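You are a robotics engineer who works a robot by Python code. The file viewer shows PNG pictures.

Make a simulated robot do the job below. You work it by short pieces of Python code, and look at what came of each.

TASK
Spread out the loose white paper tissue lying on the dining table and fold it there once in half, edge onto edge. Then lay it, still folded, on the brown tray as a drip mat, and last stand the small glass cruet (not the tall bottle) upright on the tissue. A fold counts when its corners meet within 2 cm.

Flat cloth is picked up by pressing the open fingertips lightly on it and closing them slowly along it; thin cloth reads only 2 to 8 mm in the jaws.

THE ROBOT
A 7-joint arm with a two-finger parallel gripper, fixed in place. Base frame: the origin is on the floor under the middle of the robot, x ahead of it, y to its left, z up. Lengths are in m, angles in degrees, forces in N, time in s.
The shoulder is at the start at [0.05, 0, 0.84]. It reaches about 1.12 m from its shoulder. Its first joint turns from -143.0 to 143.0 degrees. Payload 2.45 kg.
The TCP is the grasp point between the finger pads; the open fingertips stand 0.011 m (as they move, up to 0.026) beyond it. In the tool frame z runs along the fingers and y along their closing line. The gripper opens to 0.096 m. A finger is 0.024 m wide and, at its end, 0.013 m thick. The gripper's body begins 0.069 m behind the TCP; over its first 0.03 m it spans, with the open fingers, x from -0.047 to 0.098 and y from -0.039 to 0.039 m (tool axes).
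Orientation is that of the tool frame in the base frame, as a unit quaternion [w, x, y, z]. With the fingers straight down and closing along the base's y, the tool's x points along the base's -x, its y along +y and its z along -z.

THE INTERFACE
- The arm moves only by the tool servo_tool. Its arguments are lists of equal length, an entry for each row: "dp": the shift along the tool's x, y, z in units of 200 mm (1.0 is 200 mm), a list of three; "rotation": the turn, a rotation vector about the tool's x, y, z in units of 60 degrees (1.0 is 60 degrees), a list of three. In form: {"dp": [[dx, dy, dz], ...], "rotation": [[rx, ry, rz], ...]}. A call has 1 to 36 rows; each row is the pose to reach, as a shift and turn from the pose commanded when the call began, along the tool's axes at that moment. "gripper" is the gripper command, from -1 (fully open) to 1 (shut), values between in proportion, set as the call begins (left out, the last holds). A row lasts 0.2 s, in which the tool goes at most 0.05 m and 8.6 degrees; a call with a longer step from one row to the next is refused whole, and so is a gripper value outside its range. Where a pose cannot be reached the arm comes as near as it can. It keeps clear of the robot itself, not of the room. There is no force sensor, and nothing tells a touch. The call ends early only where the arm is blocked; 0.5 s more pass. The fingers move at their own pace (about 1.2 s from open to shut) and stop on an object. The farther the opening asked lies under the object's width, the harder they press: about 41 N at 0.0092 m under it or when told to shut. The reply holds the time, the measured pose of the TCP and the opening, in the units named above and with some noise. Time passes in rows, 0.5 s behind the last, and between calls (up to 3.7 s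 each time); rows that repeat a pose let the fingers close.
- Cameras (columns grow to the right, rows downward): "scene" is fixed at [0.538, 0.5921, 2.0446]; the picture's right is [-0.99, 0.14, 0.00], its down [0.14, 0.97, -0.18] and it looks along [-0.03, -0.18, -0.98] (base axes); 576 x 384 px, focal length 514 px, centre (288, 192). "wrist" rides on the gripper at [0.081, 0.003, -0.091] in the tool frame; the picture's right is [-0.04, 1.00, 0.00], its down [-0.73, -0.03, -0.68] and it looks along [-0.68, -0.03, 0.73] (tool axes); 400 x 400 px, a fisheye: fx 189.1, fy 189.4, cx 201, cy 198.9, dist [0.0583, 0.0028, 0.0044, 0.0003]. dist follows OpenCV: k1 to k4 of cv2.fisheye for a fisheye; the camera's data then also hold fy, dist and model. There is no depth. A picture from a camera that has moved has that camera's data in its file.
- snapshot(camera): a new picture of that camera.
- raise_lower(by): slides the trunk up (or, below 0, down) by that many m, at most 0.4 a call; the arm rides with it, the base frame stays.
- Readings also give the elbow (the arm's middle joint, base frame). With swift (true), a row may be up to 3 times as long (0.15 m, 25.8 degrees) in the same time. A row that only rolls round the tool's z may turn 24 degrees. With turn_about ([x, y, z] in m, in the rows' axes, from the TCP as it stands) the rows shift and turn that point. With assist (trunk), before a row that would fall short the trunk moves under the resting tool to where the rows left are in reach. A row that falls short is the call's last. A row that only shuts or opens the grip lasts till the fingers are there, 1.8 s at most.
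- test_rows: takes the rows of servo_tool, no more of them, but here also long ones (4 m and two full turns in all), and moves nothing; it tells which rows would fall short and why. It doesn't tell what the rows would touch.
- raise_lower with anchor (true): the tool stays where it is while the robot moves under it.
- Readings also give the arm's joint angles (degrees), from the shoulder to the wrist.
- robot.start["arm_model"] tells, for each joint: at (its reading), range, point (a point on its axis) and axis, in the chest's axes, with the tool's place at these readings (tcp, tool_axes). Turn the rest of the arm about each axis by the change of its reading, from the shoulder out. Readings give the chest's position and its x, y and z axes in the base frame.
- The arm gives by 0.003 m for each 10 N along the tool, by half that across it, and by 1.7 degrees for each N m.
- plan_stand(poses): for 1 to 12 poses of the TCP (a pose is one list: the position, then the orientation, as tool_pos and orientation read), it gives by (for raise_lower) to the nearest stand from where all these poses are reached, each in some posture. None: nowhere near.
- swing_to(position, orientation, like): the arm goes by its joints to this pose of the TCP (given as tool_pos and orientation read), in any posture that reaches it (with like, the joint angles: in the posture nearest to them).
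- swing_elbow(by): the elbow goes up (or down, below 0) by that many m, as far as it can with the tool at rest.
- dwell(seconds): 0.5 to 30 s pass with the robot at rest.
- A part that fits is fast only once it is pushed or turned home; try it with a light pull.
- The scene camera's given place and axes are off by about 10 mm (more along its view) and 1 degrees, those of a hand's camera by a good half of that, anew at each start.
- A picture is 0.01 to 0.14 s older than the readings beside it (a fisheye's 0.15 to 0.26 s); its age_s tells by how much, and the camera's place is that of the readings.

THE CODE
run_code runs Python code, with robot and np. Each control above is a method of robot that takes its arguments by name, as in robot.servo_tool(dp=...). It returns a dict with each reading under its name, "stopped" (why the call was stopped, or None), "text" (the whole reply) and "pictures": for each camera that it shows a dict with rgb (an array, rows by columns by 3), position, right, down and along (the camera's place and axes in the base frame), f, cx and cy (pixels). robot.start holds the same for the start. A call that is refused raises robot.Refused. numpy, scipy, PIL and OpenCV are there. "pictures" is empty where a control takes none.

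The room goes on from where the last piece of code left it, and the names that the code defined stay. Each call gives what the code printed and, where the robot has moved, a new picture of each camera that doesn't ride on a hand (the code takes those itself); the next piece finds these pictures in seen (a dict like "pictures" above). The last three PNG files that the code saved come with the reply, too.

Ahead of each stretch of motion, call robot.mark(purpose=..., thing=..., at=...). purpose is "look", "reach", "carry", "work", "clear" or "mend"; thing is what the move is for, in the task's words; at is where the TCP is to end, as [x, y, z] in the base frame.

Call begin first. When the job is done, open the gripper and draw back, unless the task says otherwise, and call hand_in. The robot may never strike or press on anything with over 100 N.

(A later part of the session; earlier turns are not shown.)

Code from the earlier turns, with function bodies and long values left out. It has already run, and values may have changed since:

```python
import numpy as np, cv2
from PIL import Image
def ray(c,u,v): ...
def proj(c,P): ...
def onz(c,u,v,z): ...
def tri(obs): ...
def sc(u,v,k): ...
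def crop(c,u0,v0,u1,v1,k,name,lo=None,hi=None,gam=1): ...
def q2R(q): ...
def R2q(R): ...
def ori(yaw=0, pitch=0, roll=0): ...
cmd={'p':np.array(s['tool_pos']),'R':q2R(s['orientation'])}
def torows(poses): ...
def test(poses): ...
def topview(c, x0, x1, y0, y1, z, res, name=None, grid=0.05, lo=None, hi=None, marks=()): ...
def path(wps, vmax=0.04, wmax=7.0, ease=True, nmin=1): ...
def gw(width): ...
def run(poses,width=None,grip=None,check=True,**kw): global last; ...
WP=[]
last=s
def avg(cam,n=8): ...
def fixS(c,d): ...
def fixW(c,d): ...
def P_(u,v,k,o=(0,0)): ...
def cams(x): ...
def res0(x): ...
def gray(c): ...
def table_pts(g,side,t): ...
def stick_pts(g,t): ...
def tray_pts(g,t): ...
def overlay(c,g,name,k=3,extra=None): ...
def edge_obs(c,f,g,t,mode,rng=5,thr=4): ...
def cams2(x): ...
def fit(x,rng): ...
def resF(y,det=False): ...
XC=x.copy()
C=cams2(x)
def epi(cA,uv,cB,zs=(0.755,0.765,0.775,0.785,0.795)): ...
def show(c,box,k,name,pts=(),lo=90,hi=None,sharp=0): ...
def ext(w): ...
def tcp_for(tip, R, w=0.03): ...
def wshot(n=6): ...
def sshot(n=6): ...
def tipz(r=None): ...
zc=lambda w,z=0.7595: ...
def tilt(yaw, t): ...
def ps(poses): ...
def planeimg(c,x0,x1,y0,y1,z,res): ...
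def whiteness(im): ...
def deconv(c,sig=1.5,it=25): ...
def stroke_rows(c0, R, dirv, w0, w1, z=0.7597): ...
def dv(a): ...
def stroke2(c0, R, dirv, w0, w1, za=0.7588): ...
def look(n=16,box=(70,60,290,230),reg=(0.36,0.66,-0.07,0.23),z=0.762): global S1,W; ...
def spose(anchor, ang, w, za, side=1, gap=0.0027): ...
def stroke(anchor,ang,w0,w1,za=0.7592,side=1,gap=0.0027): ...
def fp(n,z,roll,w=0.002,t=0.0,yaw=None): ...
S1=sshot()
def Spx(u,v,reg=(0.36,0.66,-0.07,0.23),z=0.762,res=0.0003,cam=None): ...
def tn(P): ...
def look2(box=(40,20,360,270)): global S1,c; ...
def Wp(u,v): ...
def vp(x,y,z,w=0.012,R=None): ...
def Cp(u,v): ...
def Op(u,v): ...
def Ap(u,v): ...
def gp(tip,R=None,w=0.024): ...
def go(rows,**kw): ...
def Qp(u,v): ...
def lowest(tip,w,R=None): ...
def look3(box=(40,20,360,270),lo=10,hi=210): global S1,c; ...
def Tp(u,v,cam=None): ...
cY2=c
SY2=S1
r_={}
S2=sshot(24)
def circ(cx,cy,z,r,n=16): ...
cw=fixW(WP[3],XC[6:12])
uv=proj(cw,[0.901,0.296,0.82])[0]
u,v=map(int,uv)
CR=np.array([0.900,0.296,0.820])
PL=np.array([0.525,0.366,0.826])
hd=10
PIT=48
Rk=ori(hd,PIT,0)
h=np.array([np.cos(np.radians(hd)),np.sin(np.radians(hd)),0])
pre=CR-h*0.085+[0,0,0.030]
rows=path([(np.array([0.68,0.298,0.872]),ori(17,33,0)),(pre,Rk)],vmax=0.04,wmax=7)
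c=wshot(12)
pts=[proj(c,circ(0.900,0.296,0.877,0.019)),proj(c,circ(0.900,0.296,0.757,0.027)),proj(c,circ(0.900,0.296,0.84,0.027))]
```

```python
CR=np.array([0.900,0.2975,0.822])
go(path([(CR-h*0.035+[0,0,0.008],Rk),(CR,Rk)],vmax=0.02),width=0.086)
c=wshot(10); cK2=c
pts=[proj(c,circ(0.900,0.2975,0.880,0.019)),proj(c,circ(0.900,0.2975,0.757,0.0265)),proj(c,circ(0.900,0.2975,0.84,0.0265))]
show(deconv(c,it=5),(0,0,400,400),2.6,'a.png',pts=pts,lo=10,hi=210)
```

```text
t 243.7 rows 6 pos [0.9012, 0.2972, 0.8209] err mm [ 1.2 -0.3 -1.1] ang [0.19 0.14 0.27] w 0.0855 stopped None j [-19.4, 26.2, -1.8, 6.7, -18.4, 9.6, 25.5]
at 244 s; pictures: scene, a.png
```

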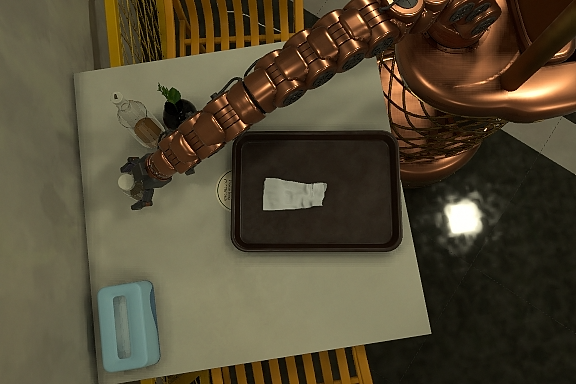

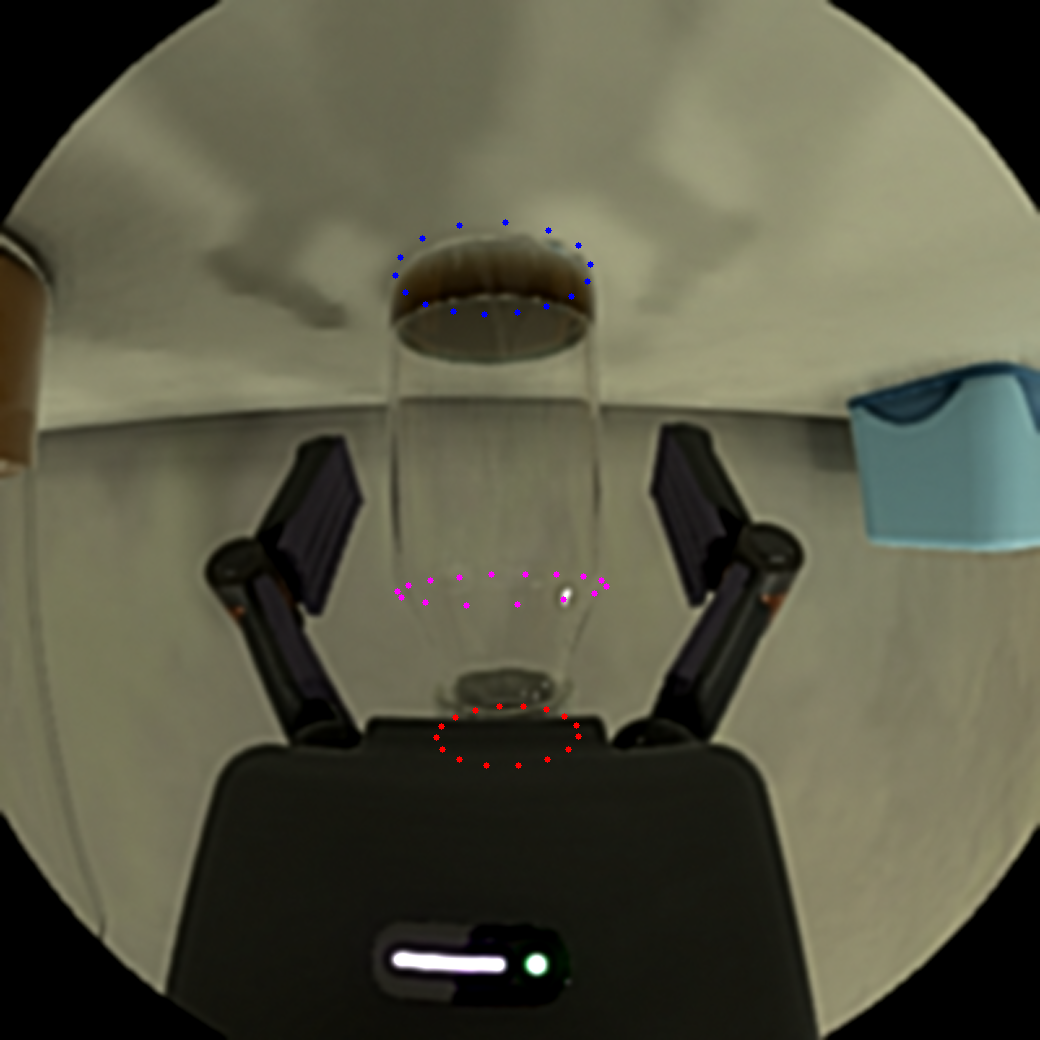

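```python
yk=Rk.apply([0,1,0]); CR2=CR-yk*0.0025
go([(CR2,Rk)]*3,width=0.044)
c=wshot(10); cK3=c
pts=[proj(c,circ(0.9004,0.295,0.757,0.0265))]
show(deconv(c,it=5),(0,0,400,400),2.6,'a.png',pts=pts,lo=10,hi=210)
zpick=last['tool_pos'][2]; ppick=np.array(last['tool_pos']); Rpick=q2R(last['orientation'])
```

```text
t 244.5 rows 3 pos [0.9022, 0.297, 0.8205] err mm [ 1.8  2.  -1.5] ang [0.09 0.13 0.22] w 0.0531 stopped None j [-19.3, 26.1, -1.8, 6.7, -18.2, 9.7, 25.2]
at 245 s; pictures: scene, a.png
```

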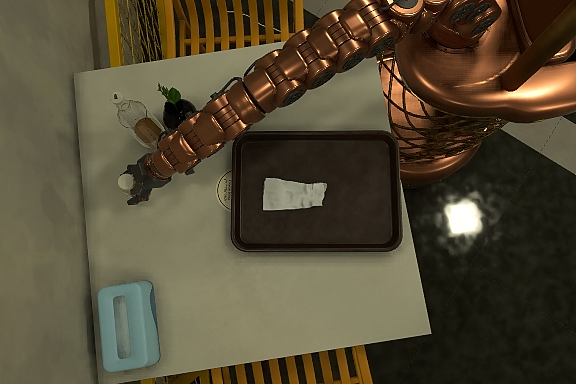

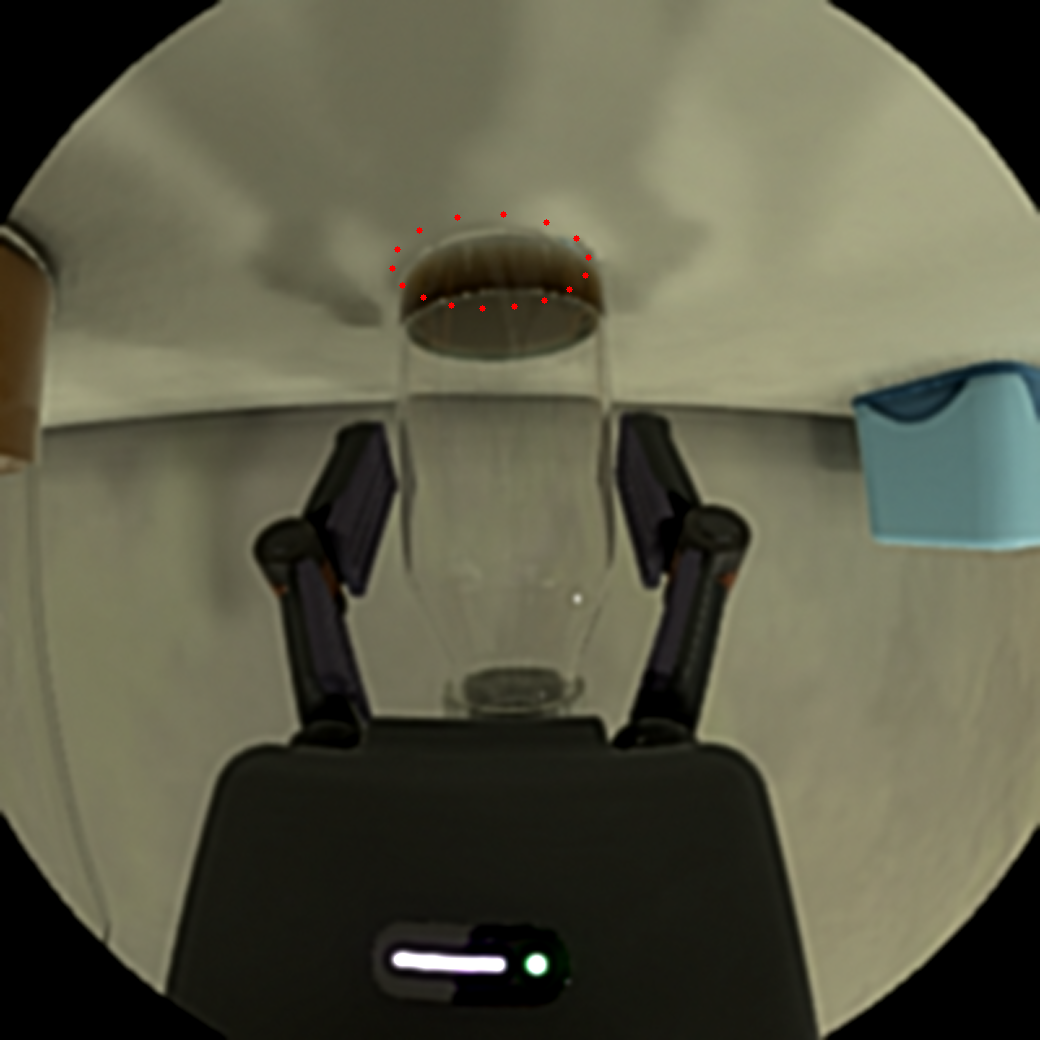

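```python
Rp=ori(35,PIT,0); PL=np.array([0.526,0.367,0.826])
robot.mark(purpose="carry",thing="small glass cruet",at=list(map(float,PL)))
rows=path([(CR2+[-0.002,0,0.025],Rk),(CR2+[-0.04,0.012,0.06],ori(12,PIT,0)),(np.array([0.70,0.34,0.888]),ori(23,PIT,0)),(PL+[0.02,-0.002,0.055],ori(34,PIT,0)),(PL+[0,0,0.030],Rp)],vmax=0.024,wmax=3)
print(len(rows))
go(rows,width=0.044)
look3(box=(40,20,360,300)); cL1=c; SL1=S1
```

```text
23
t 249.6 rows 23 pos [0.5269, 0.3689, 0.855] err mm [ 0.9  1.9 -1. ] ang [-0.04  0.12 -0.09] w 0.0531 stopped None j [-35.9, 9.2, -12.7, 32.6, -12.0, -9.2, 36.0]
at 250 s; pictures: scene, a.png, b.png
```

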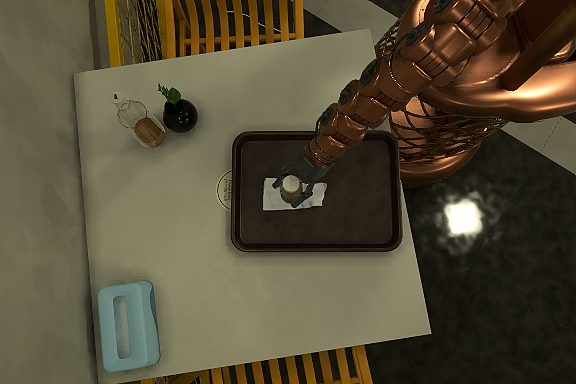

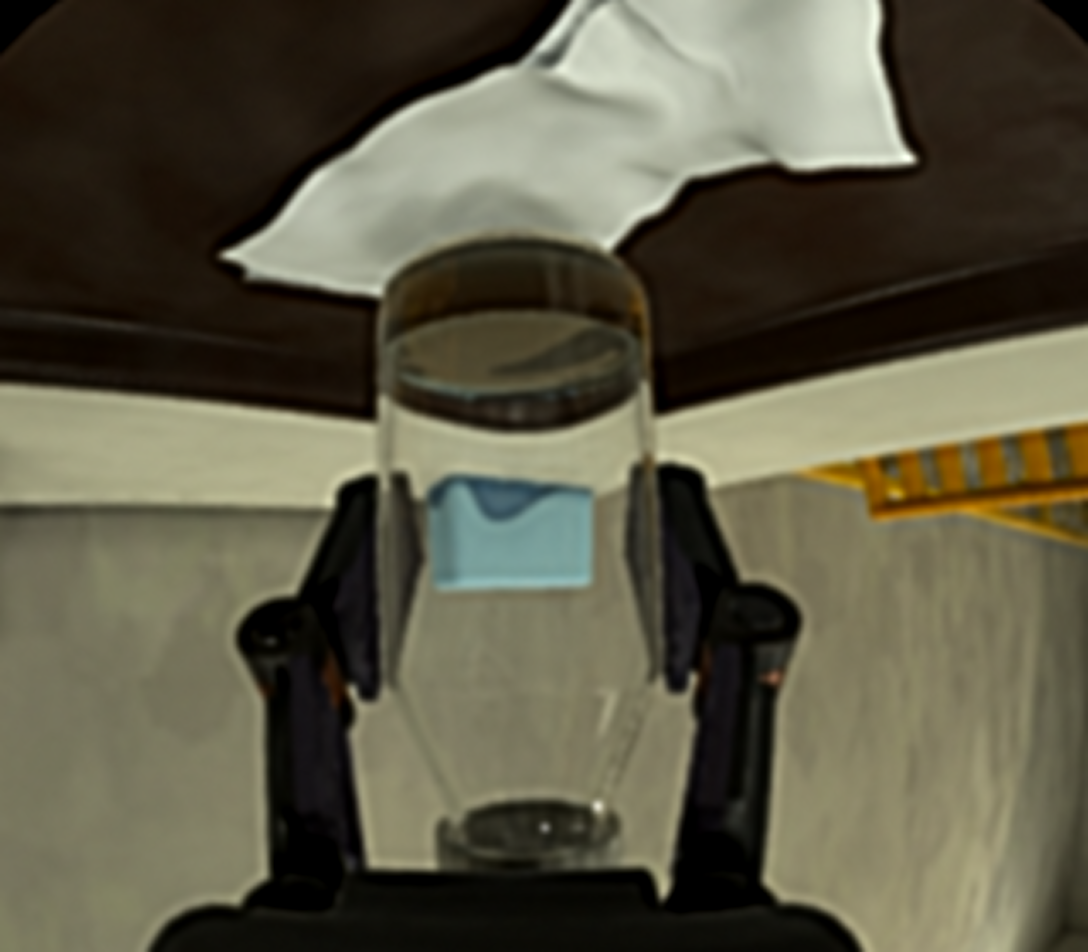

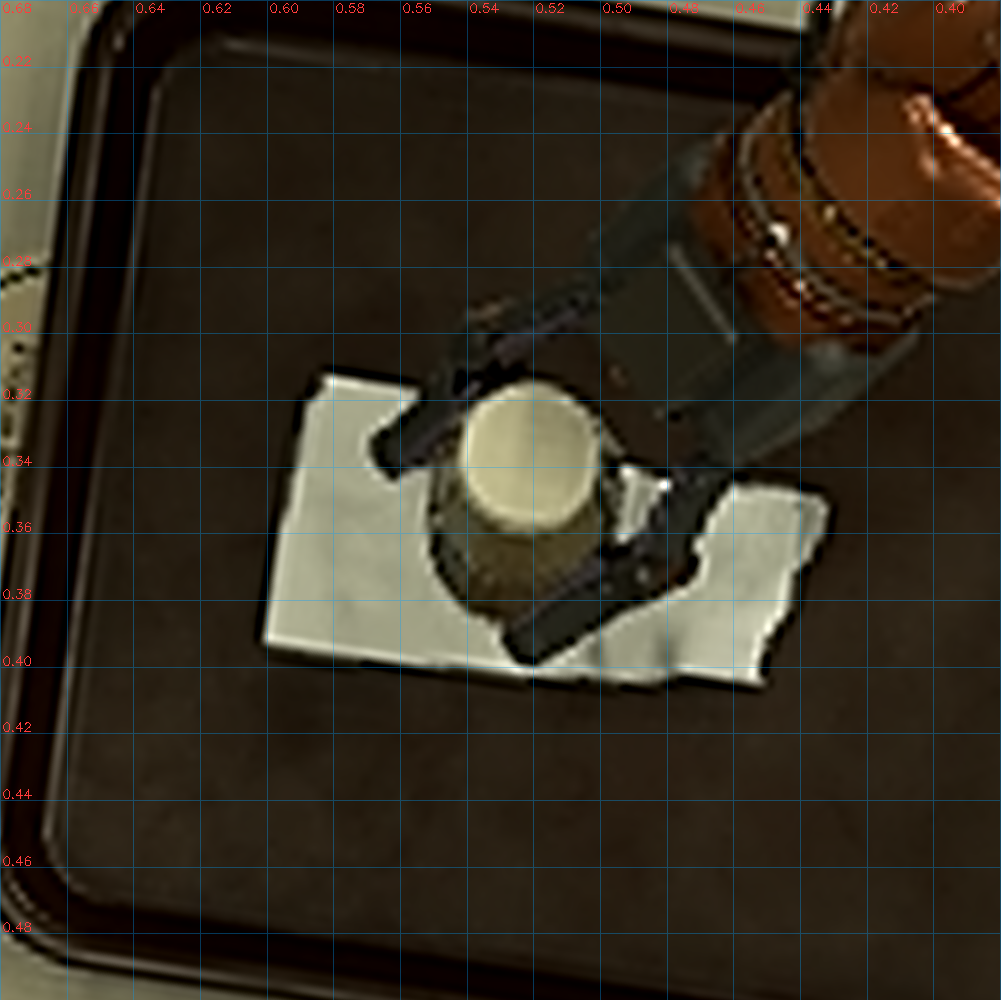

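```python
PL=np.array([0.526,0.3665,0.829])
go(path([(PL+[0,0,0.008],Rp),(PL,Rp)],vmax=0.007),width=0.044)
look3(box=(40,0,360,280)); cL2=c; SL2=S1
```

```text
t 250.9 rows 5 pos [0.5256, 0.3666, 0.8272] err mm [-0.4  0.1 -1.8] ang [-0.01  0.02 -0.11] w 0.0531 stopped None j [-35.7, 10.4, -14.3, 32.9, -9.0, -10.7, 36.3]
at 251 s; pictures: scene, a.png, b.png
```

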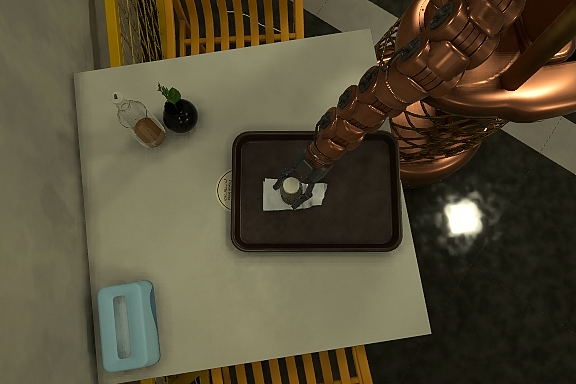

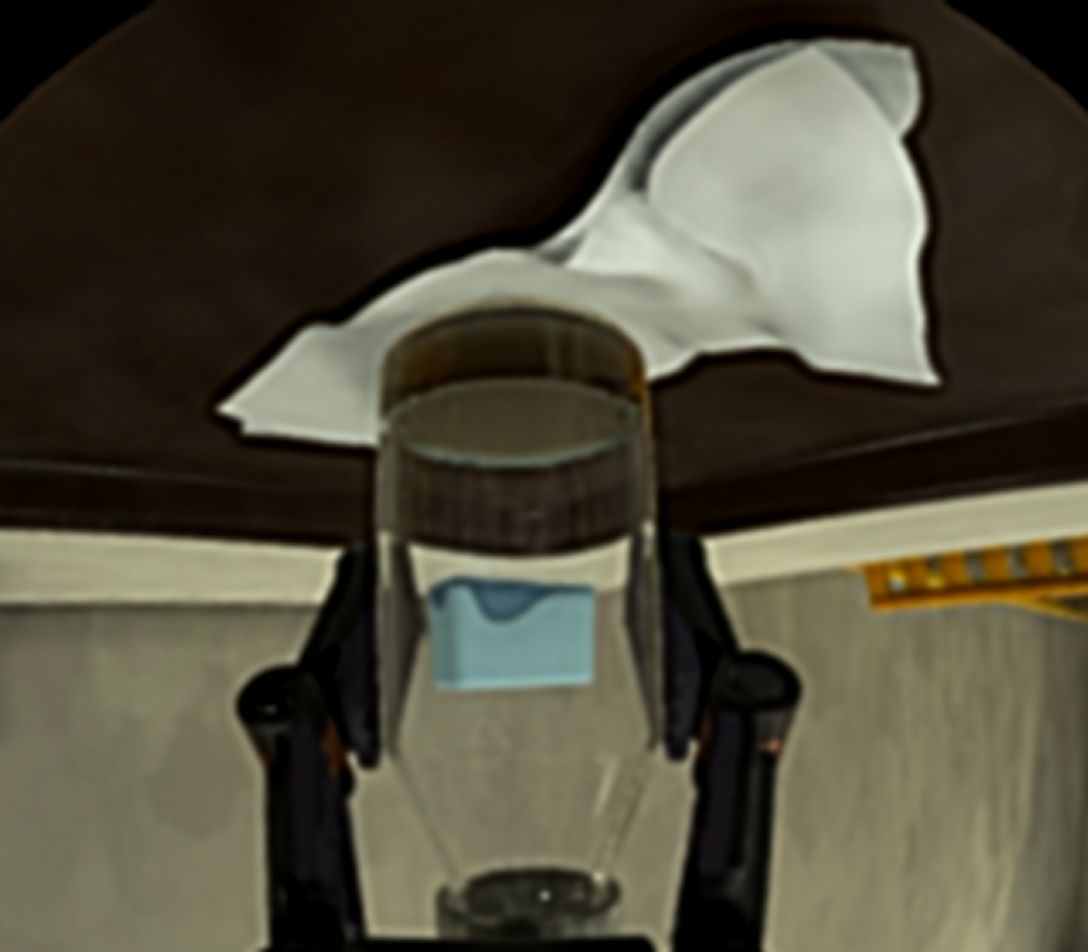

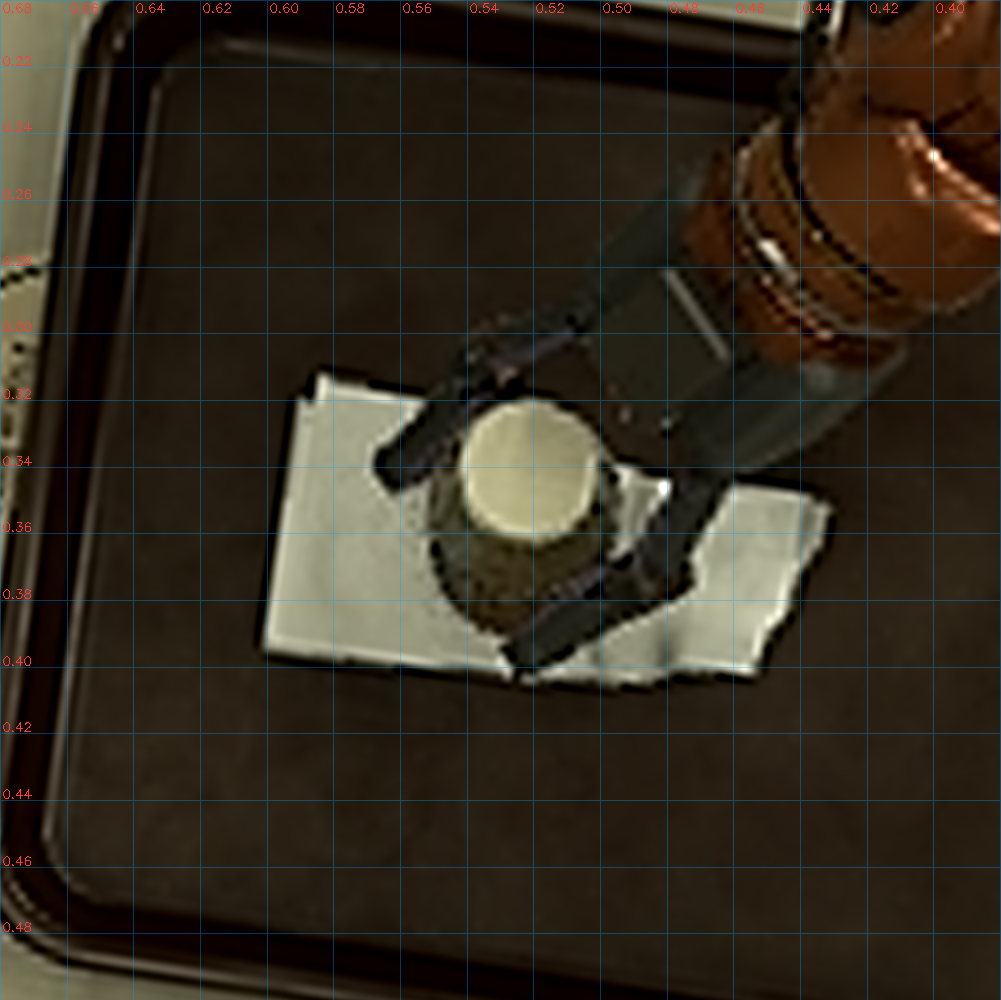

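```python
go([(PL-[0,0,0.0015],Rp),(PL-[0,0,0.003],Rp)],width=0.044)
look3(box=(40,0,360,280)); cL3=c
```

```text
t 251.6 rows 2 pos [0.5262, 0.3662, 0.8258] err mm [ 0.2 -0.3 -0.2] ang [-0.04  0.12 -0.09] w 0.0531 stopped None j [-35.7, 10.5, -14.4, 32.9, -8.7, -10.8, 36.3]
at 252 s; pictures: scene, a.png, b.png
```

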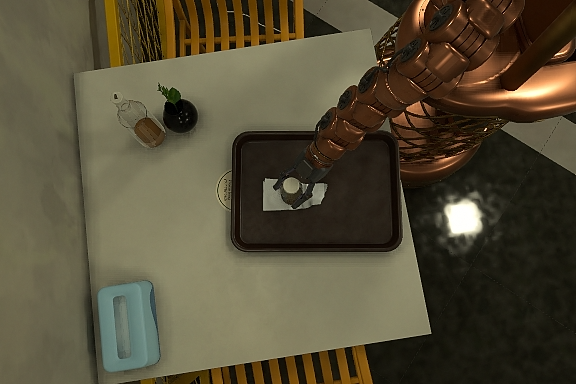

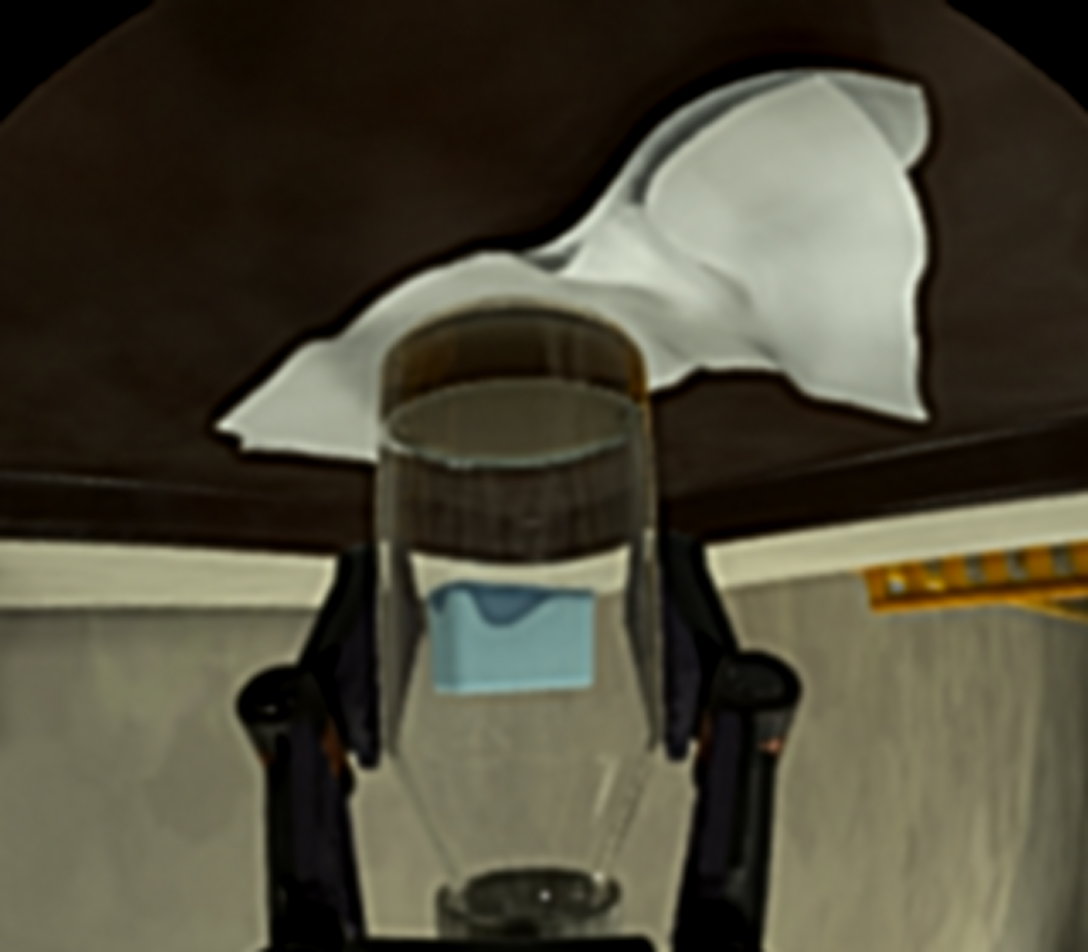

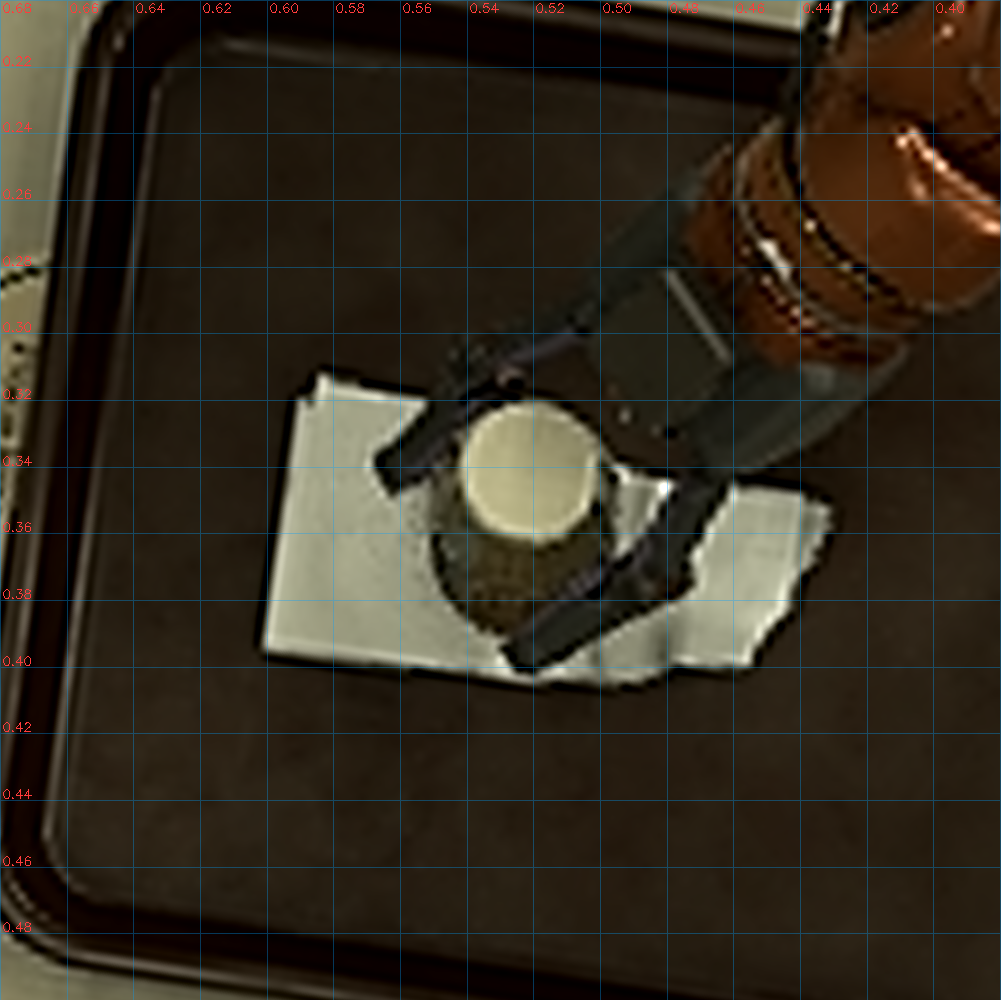

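```python
go([(PL-[0,0,0.0045],Rp)],width=0.044)
robot.mark(purpose="clear",thing="small glass cruet",at=[0.40,0.28,0.95])
go([(PL-[0,0,0.0045],Rp),(PL-[0,0,0.004],Rp),(PL-[0,0,0.003],Rp)],width=0.082)
look3(box=(40,0,360,280)); cL4=c; SL4=S1
```

```text
t 252.0 rows 1 pos [0.5262, 0.3677, 0.8249] err mm [0.2 1.2 0.4] ang [-0.04  0.12 -0.09] w 0.0531 stopped None j [-35.7, 10.6, -14.5, 32.9, -8.6, -10.8, 36.3]
t 253.7 rows 3 pos [0.5264, 0.367, 0.8254] err mm [ 0.4  0.5 -0.6] ang [-0.08  0.11  0.01] w 0.082 stopped None j [-35.7, 10.5, -14.4, 32.9, -8.7, -10.7, 36.3]
at 254 s; pictures: scene, a.png, b.png
```

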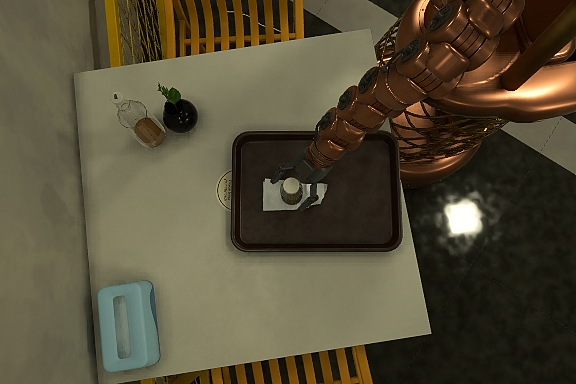

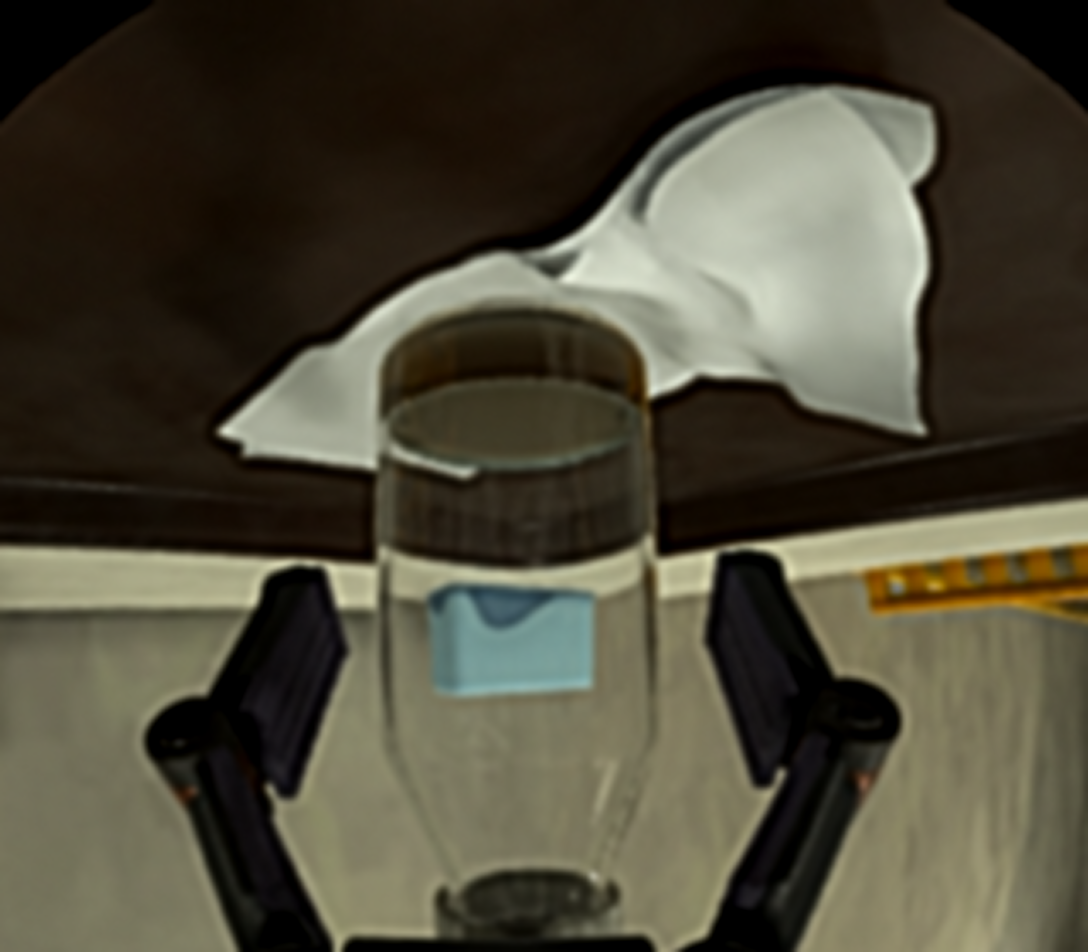

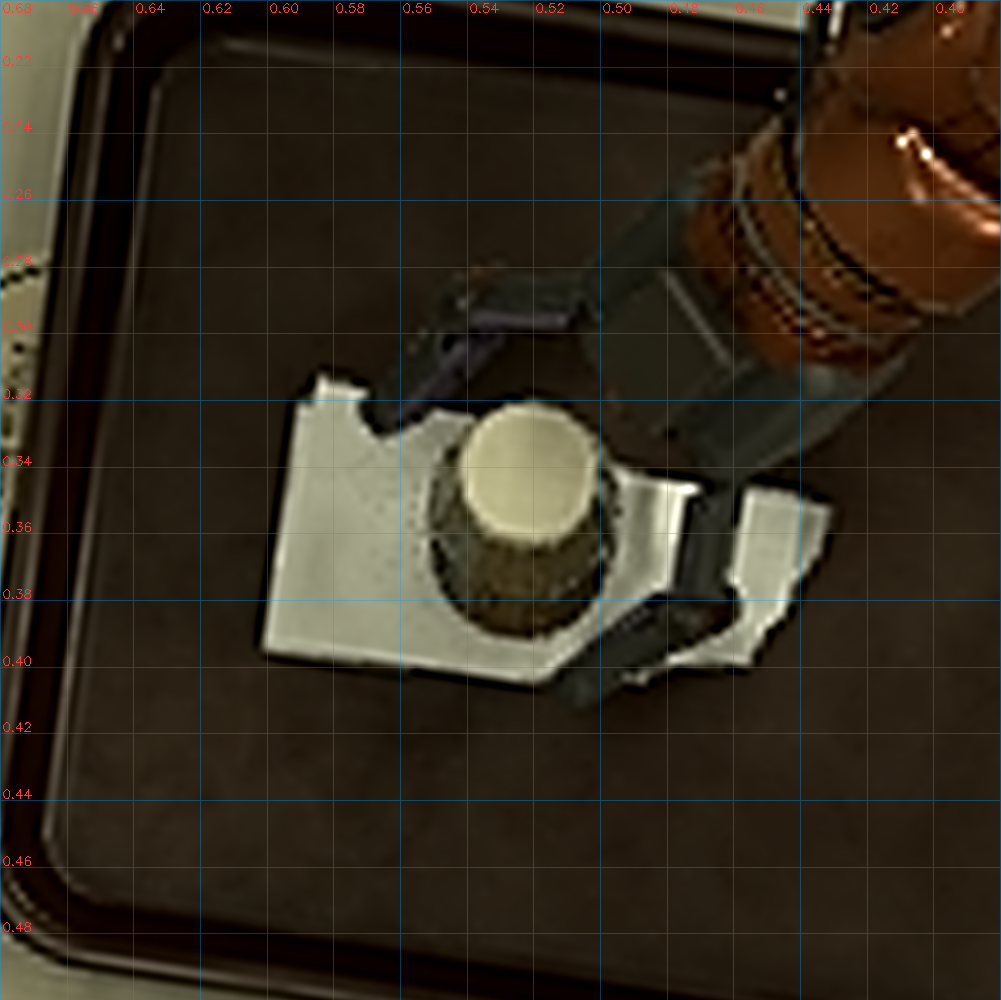

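```python
p0=cmd['p'].copy(); zt=Rp.apply([0,0,1])
pe=np.array([0.46,0.265,0.93])
robot.mark(purpose="clear",thing="small glass cruet",at=list(map(float,pe)))
rows=path([(p0-zt*0.035,ori(35,45,0)),(p0-zt*0.075,ori(35,36,0)),(pe,ori(38,16,0))],vmax=0.022,wmax=5)
# check the gap between the gripper and the cruet along the way
cr=np.vstack([circ(0.524,0.366,z,r,24) for z,r in ((0.80,0.027),(0.82,0.027),(0.845,0.027),(0.865,0.019),(0.886,0.02))])
for p,R in rows:
    q=R.inv().apply(cr-p); body=q[(abs(q[:,1])<0.04)&(q[:,0]>-0.05)&(q[:,0]<0.1)]
    fing=q[(abs(q[:,0])<0.015)&(q[:,2]<0.02)]
    print(round(body[:,2].min()+0.069,3) if len(body) else '-',round(0.041-abs(fing[:,1]).max(),3) if len(fing) else '-',end=' | ')
go(rows,width=0.09)
look3(box=(40,20,360,300)); cZ1=c; SZ1=S1
```

```text
0.018 0.013 | 0.032 0.013 | 0.052 0.016 | 0.071 - | 0.087 - | 0.101 - | 0.135 - | 0.163 - | 0.196 - | 0.218 - | t 256.2 rows 10 pos [0.4601, 0.2661, 0.9286] err mm [ 0.1  1.1 -1.4] ang [0.08 0.33 0.12] w 0.09 stopped None j [-39.3, 4.4, 11.8, 28.2, -32.6, 13.6, 15.1]
at 256 s; pictures: scene, a.png, b.png
```

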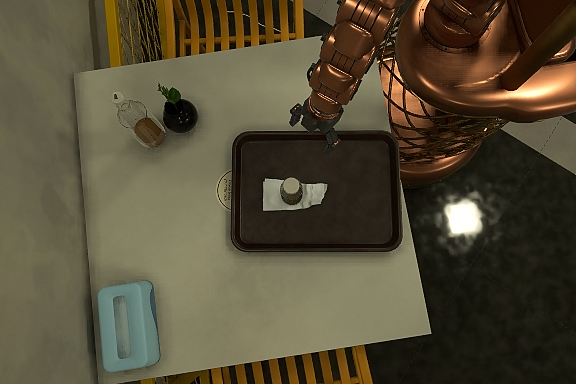

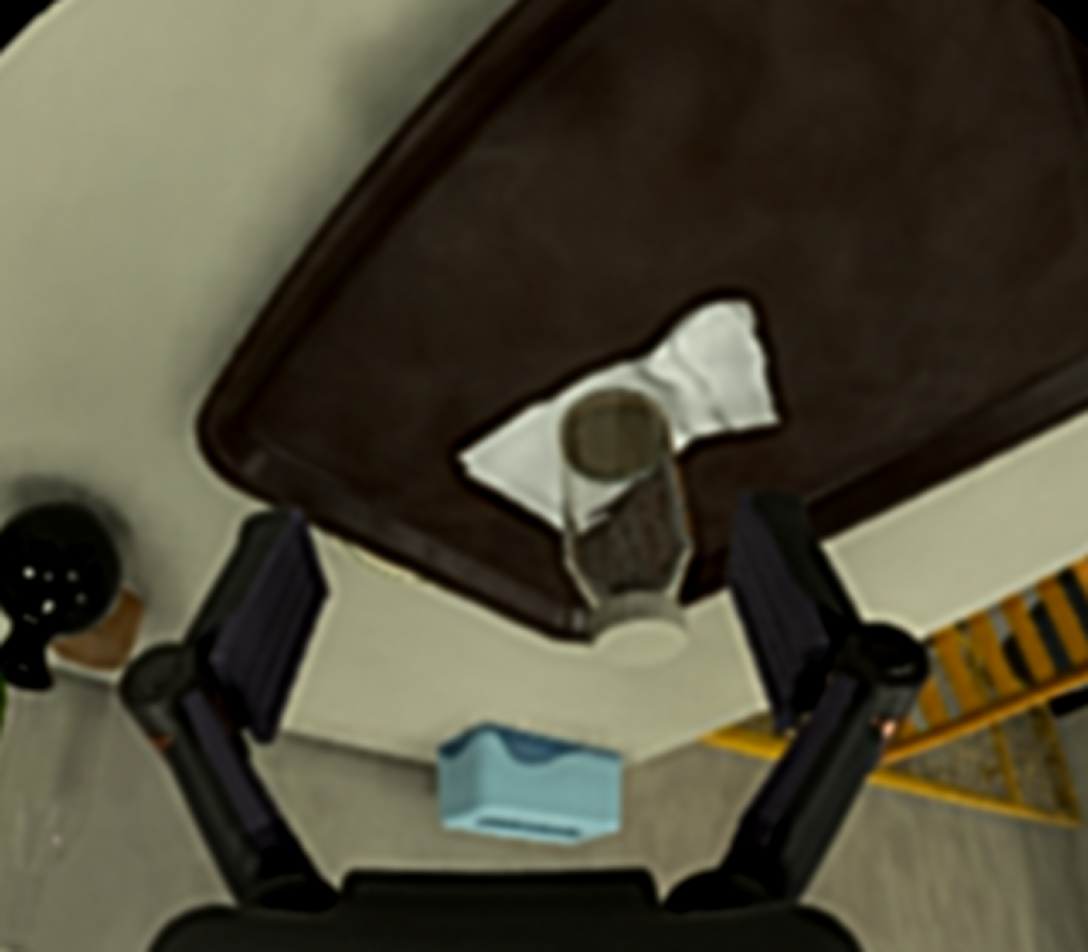

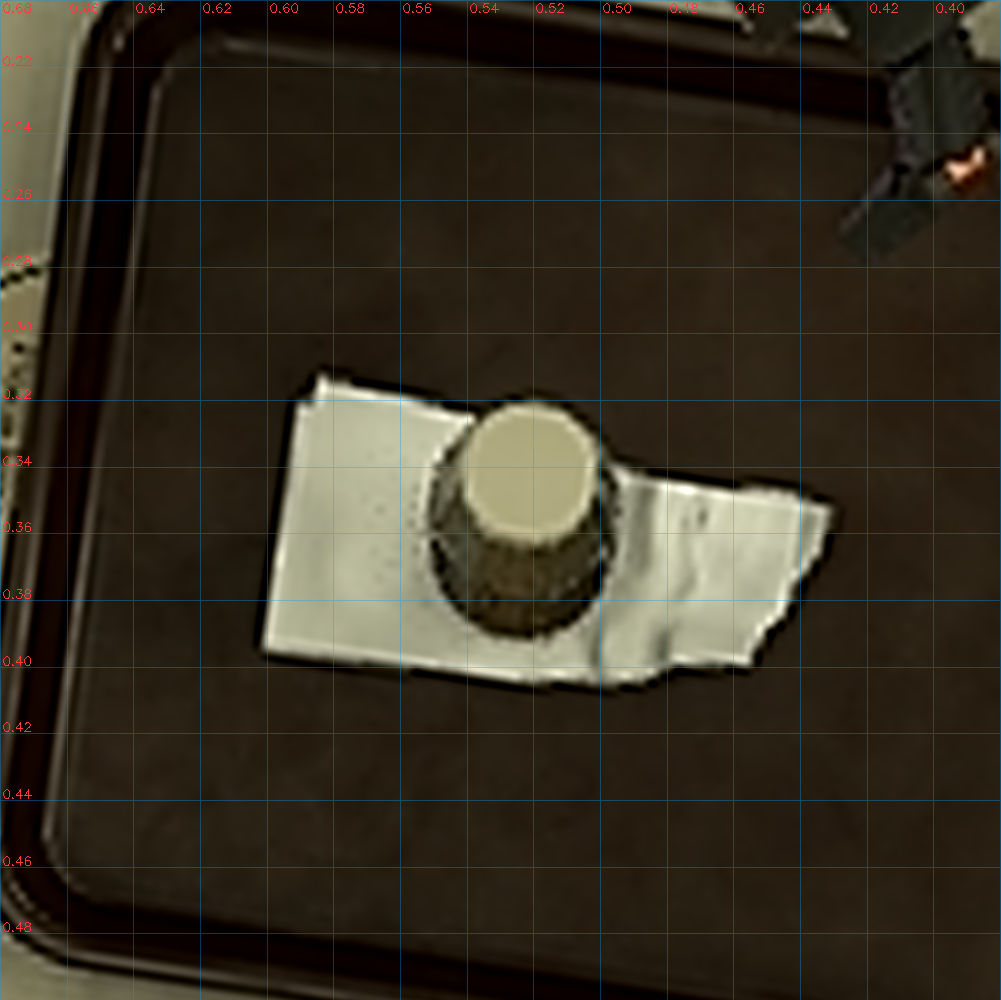

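```python
def Lp(u,v): return P_(u,v,3.4,(40,0))
r_={}
for nm,o in dict(D=[(cL4,*Lp(826,90)),(SZ1,*Tp(803,492))],C=[(cL4,*Lp(934,103)),(SZ1,*Tp(832,510))],A=[(cL4,*Lp(217,433)),(SZ1,*Tp(319,374)),(cZ1,*Wp(458,458))],B=[(cL4,*Lp(242,457)),(SZ1,*Tp(298,401))],Fn=[(cL4,*Lp(926,435)),(SZ1,*Tp(752,665)),(cZ1,*Wp(780,422))],cap=[(cZ1,*Wp(641,643)),(SZ1,*Tp(528,473))]).items():
    P,e=tri(o); r_[nm]=P; print(nm,P.round(4),e)
print('DC',np.linalg.norm(r_['D']-r_['C']),'AB',np.linalg.norm(r_['A']-r_['B']))
print('base',onz(SZ1,*Tp(521,549),0.762).round(4))
a=np.array(C['S']['rgb'],np.float32); b=np.array(SZ1['rgb'],np.float32); b*=np.median(a)/np.median(b)
im=np.hstack([a[20:384,50:450],b[20:384,50:450]]); im=np.clip(im*1.2,0,255).astype(np.uint8)
Image.fromarray(cv2.resize(im,None,fx=1.8,fy=1.8,interpolation=cv2.INTER_CUBIC)).save('a.png')
```

```text
D [0.4398 0.3497 0.7751] [0.0002, 0.0002]
C [0.4316 0.3555 0.778 ] [0.0, 0.0]
A [0.5841 0.313  0.7657] [0.002, 0.0006, 0.0016]
B [0.5903 0.322  0.7703] [0.0004, 0.0004]
Fn [0.4575 0.4026 0.7922] [0.0014, 0.0017, 0.0018]
cap [0.5238 0.3654 0.8818] [0.0001, 0.0001]
DC 0.010454980743776624 AB 0.01184214732744139
base [0.5236 0.3642 0.762 ]
at 256 s; pictures: a.png
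```

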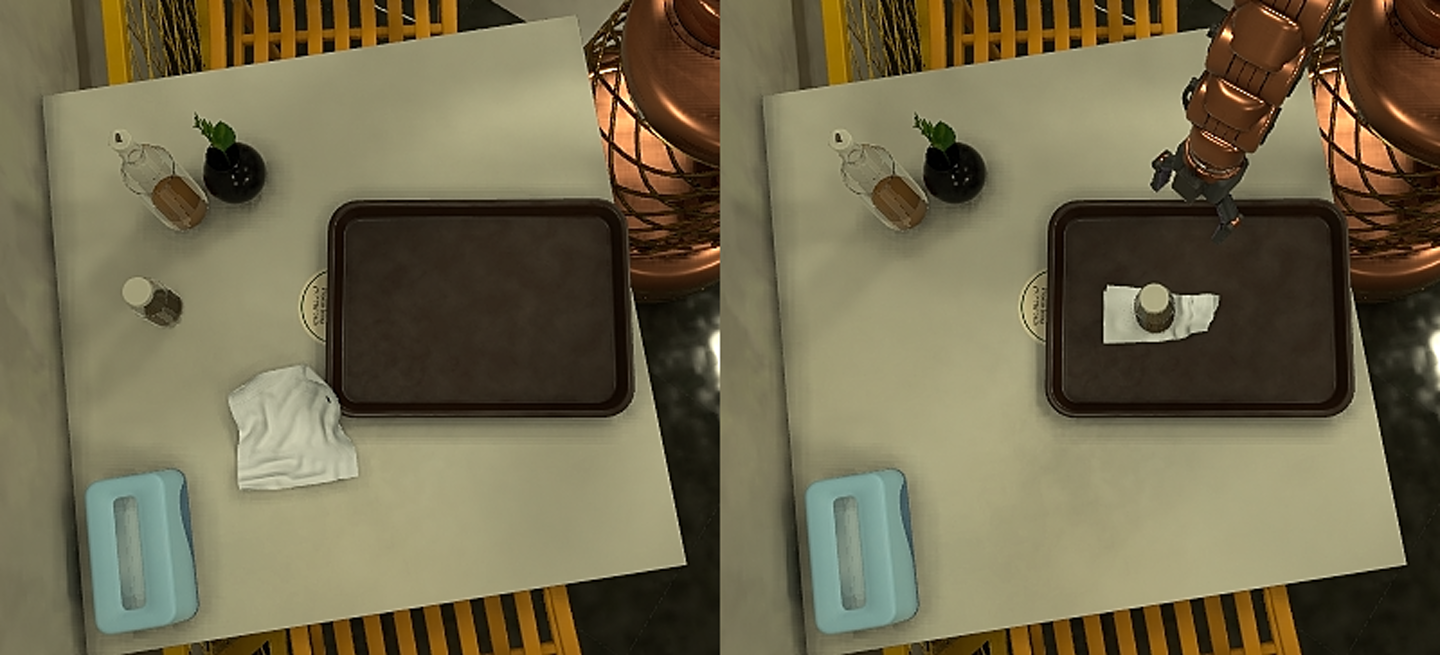

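Request:
hand_in()

```text
Handed in.
```

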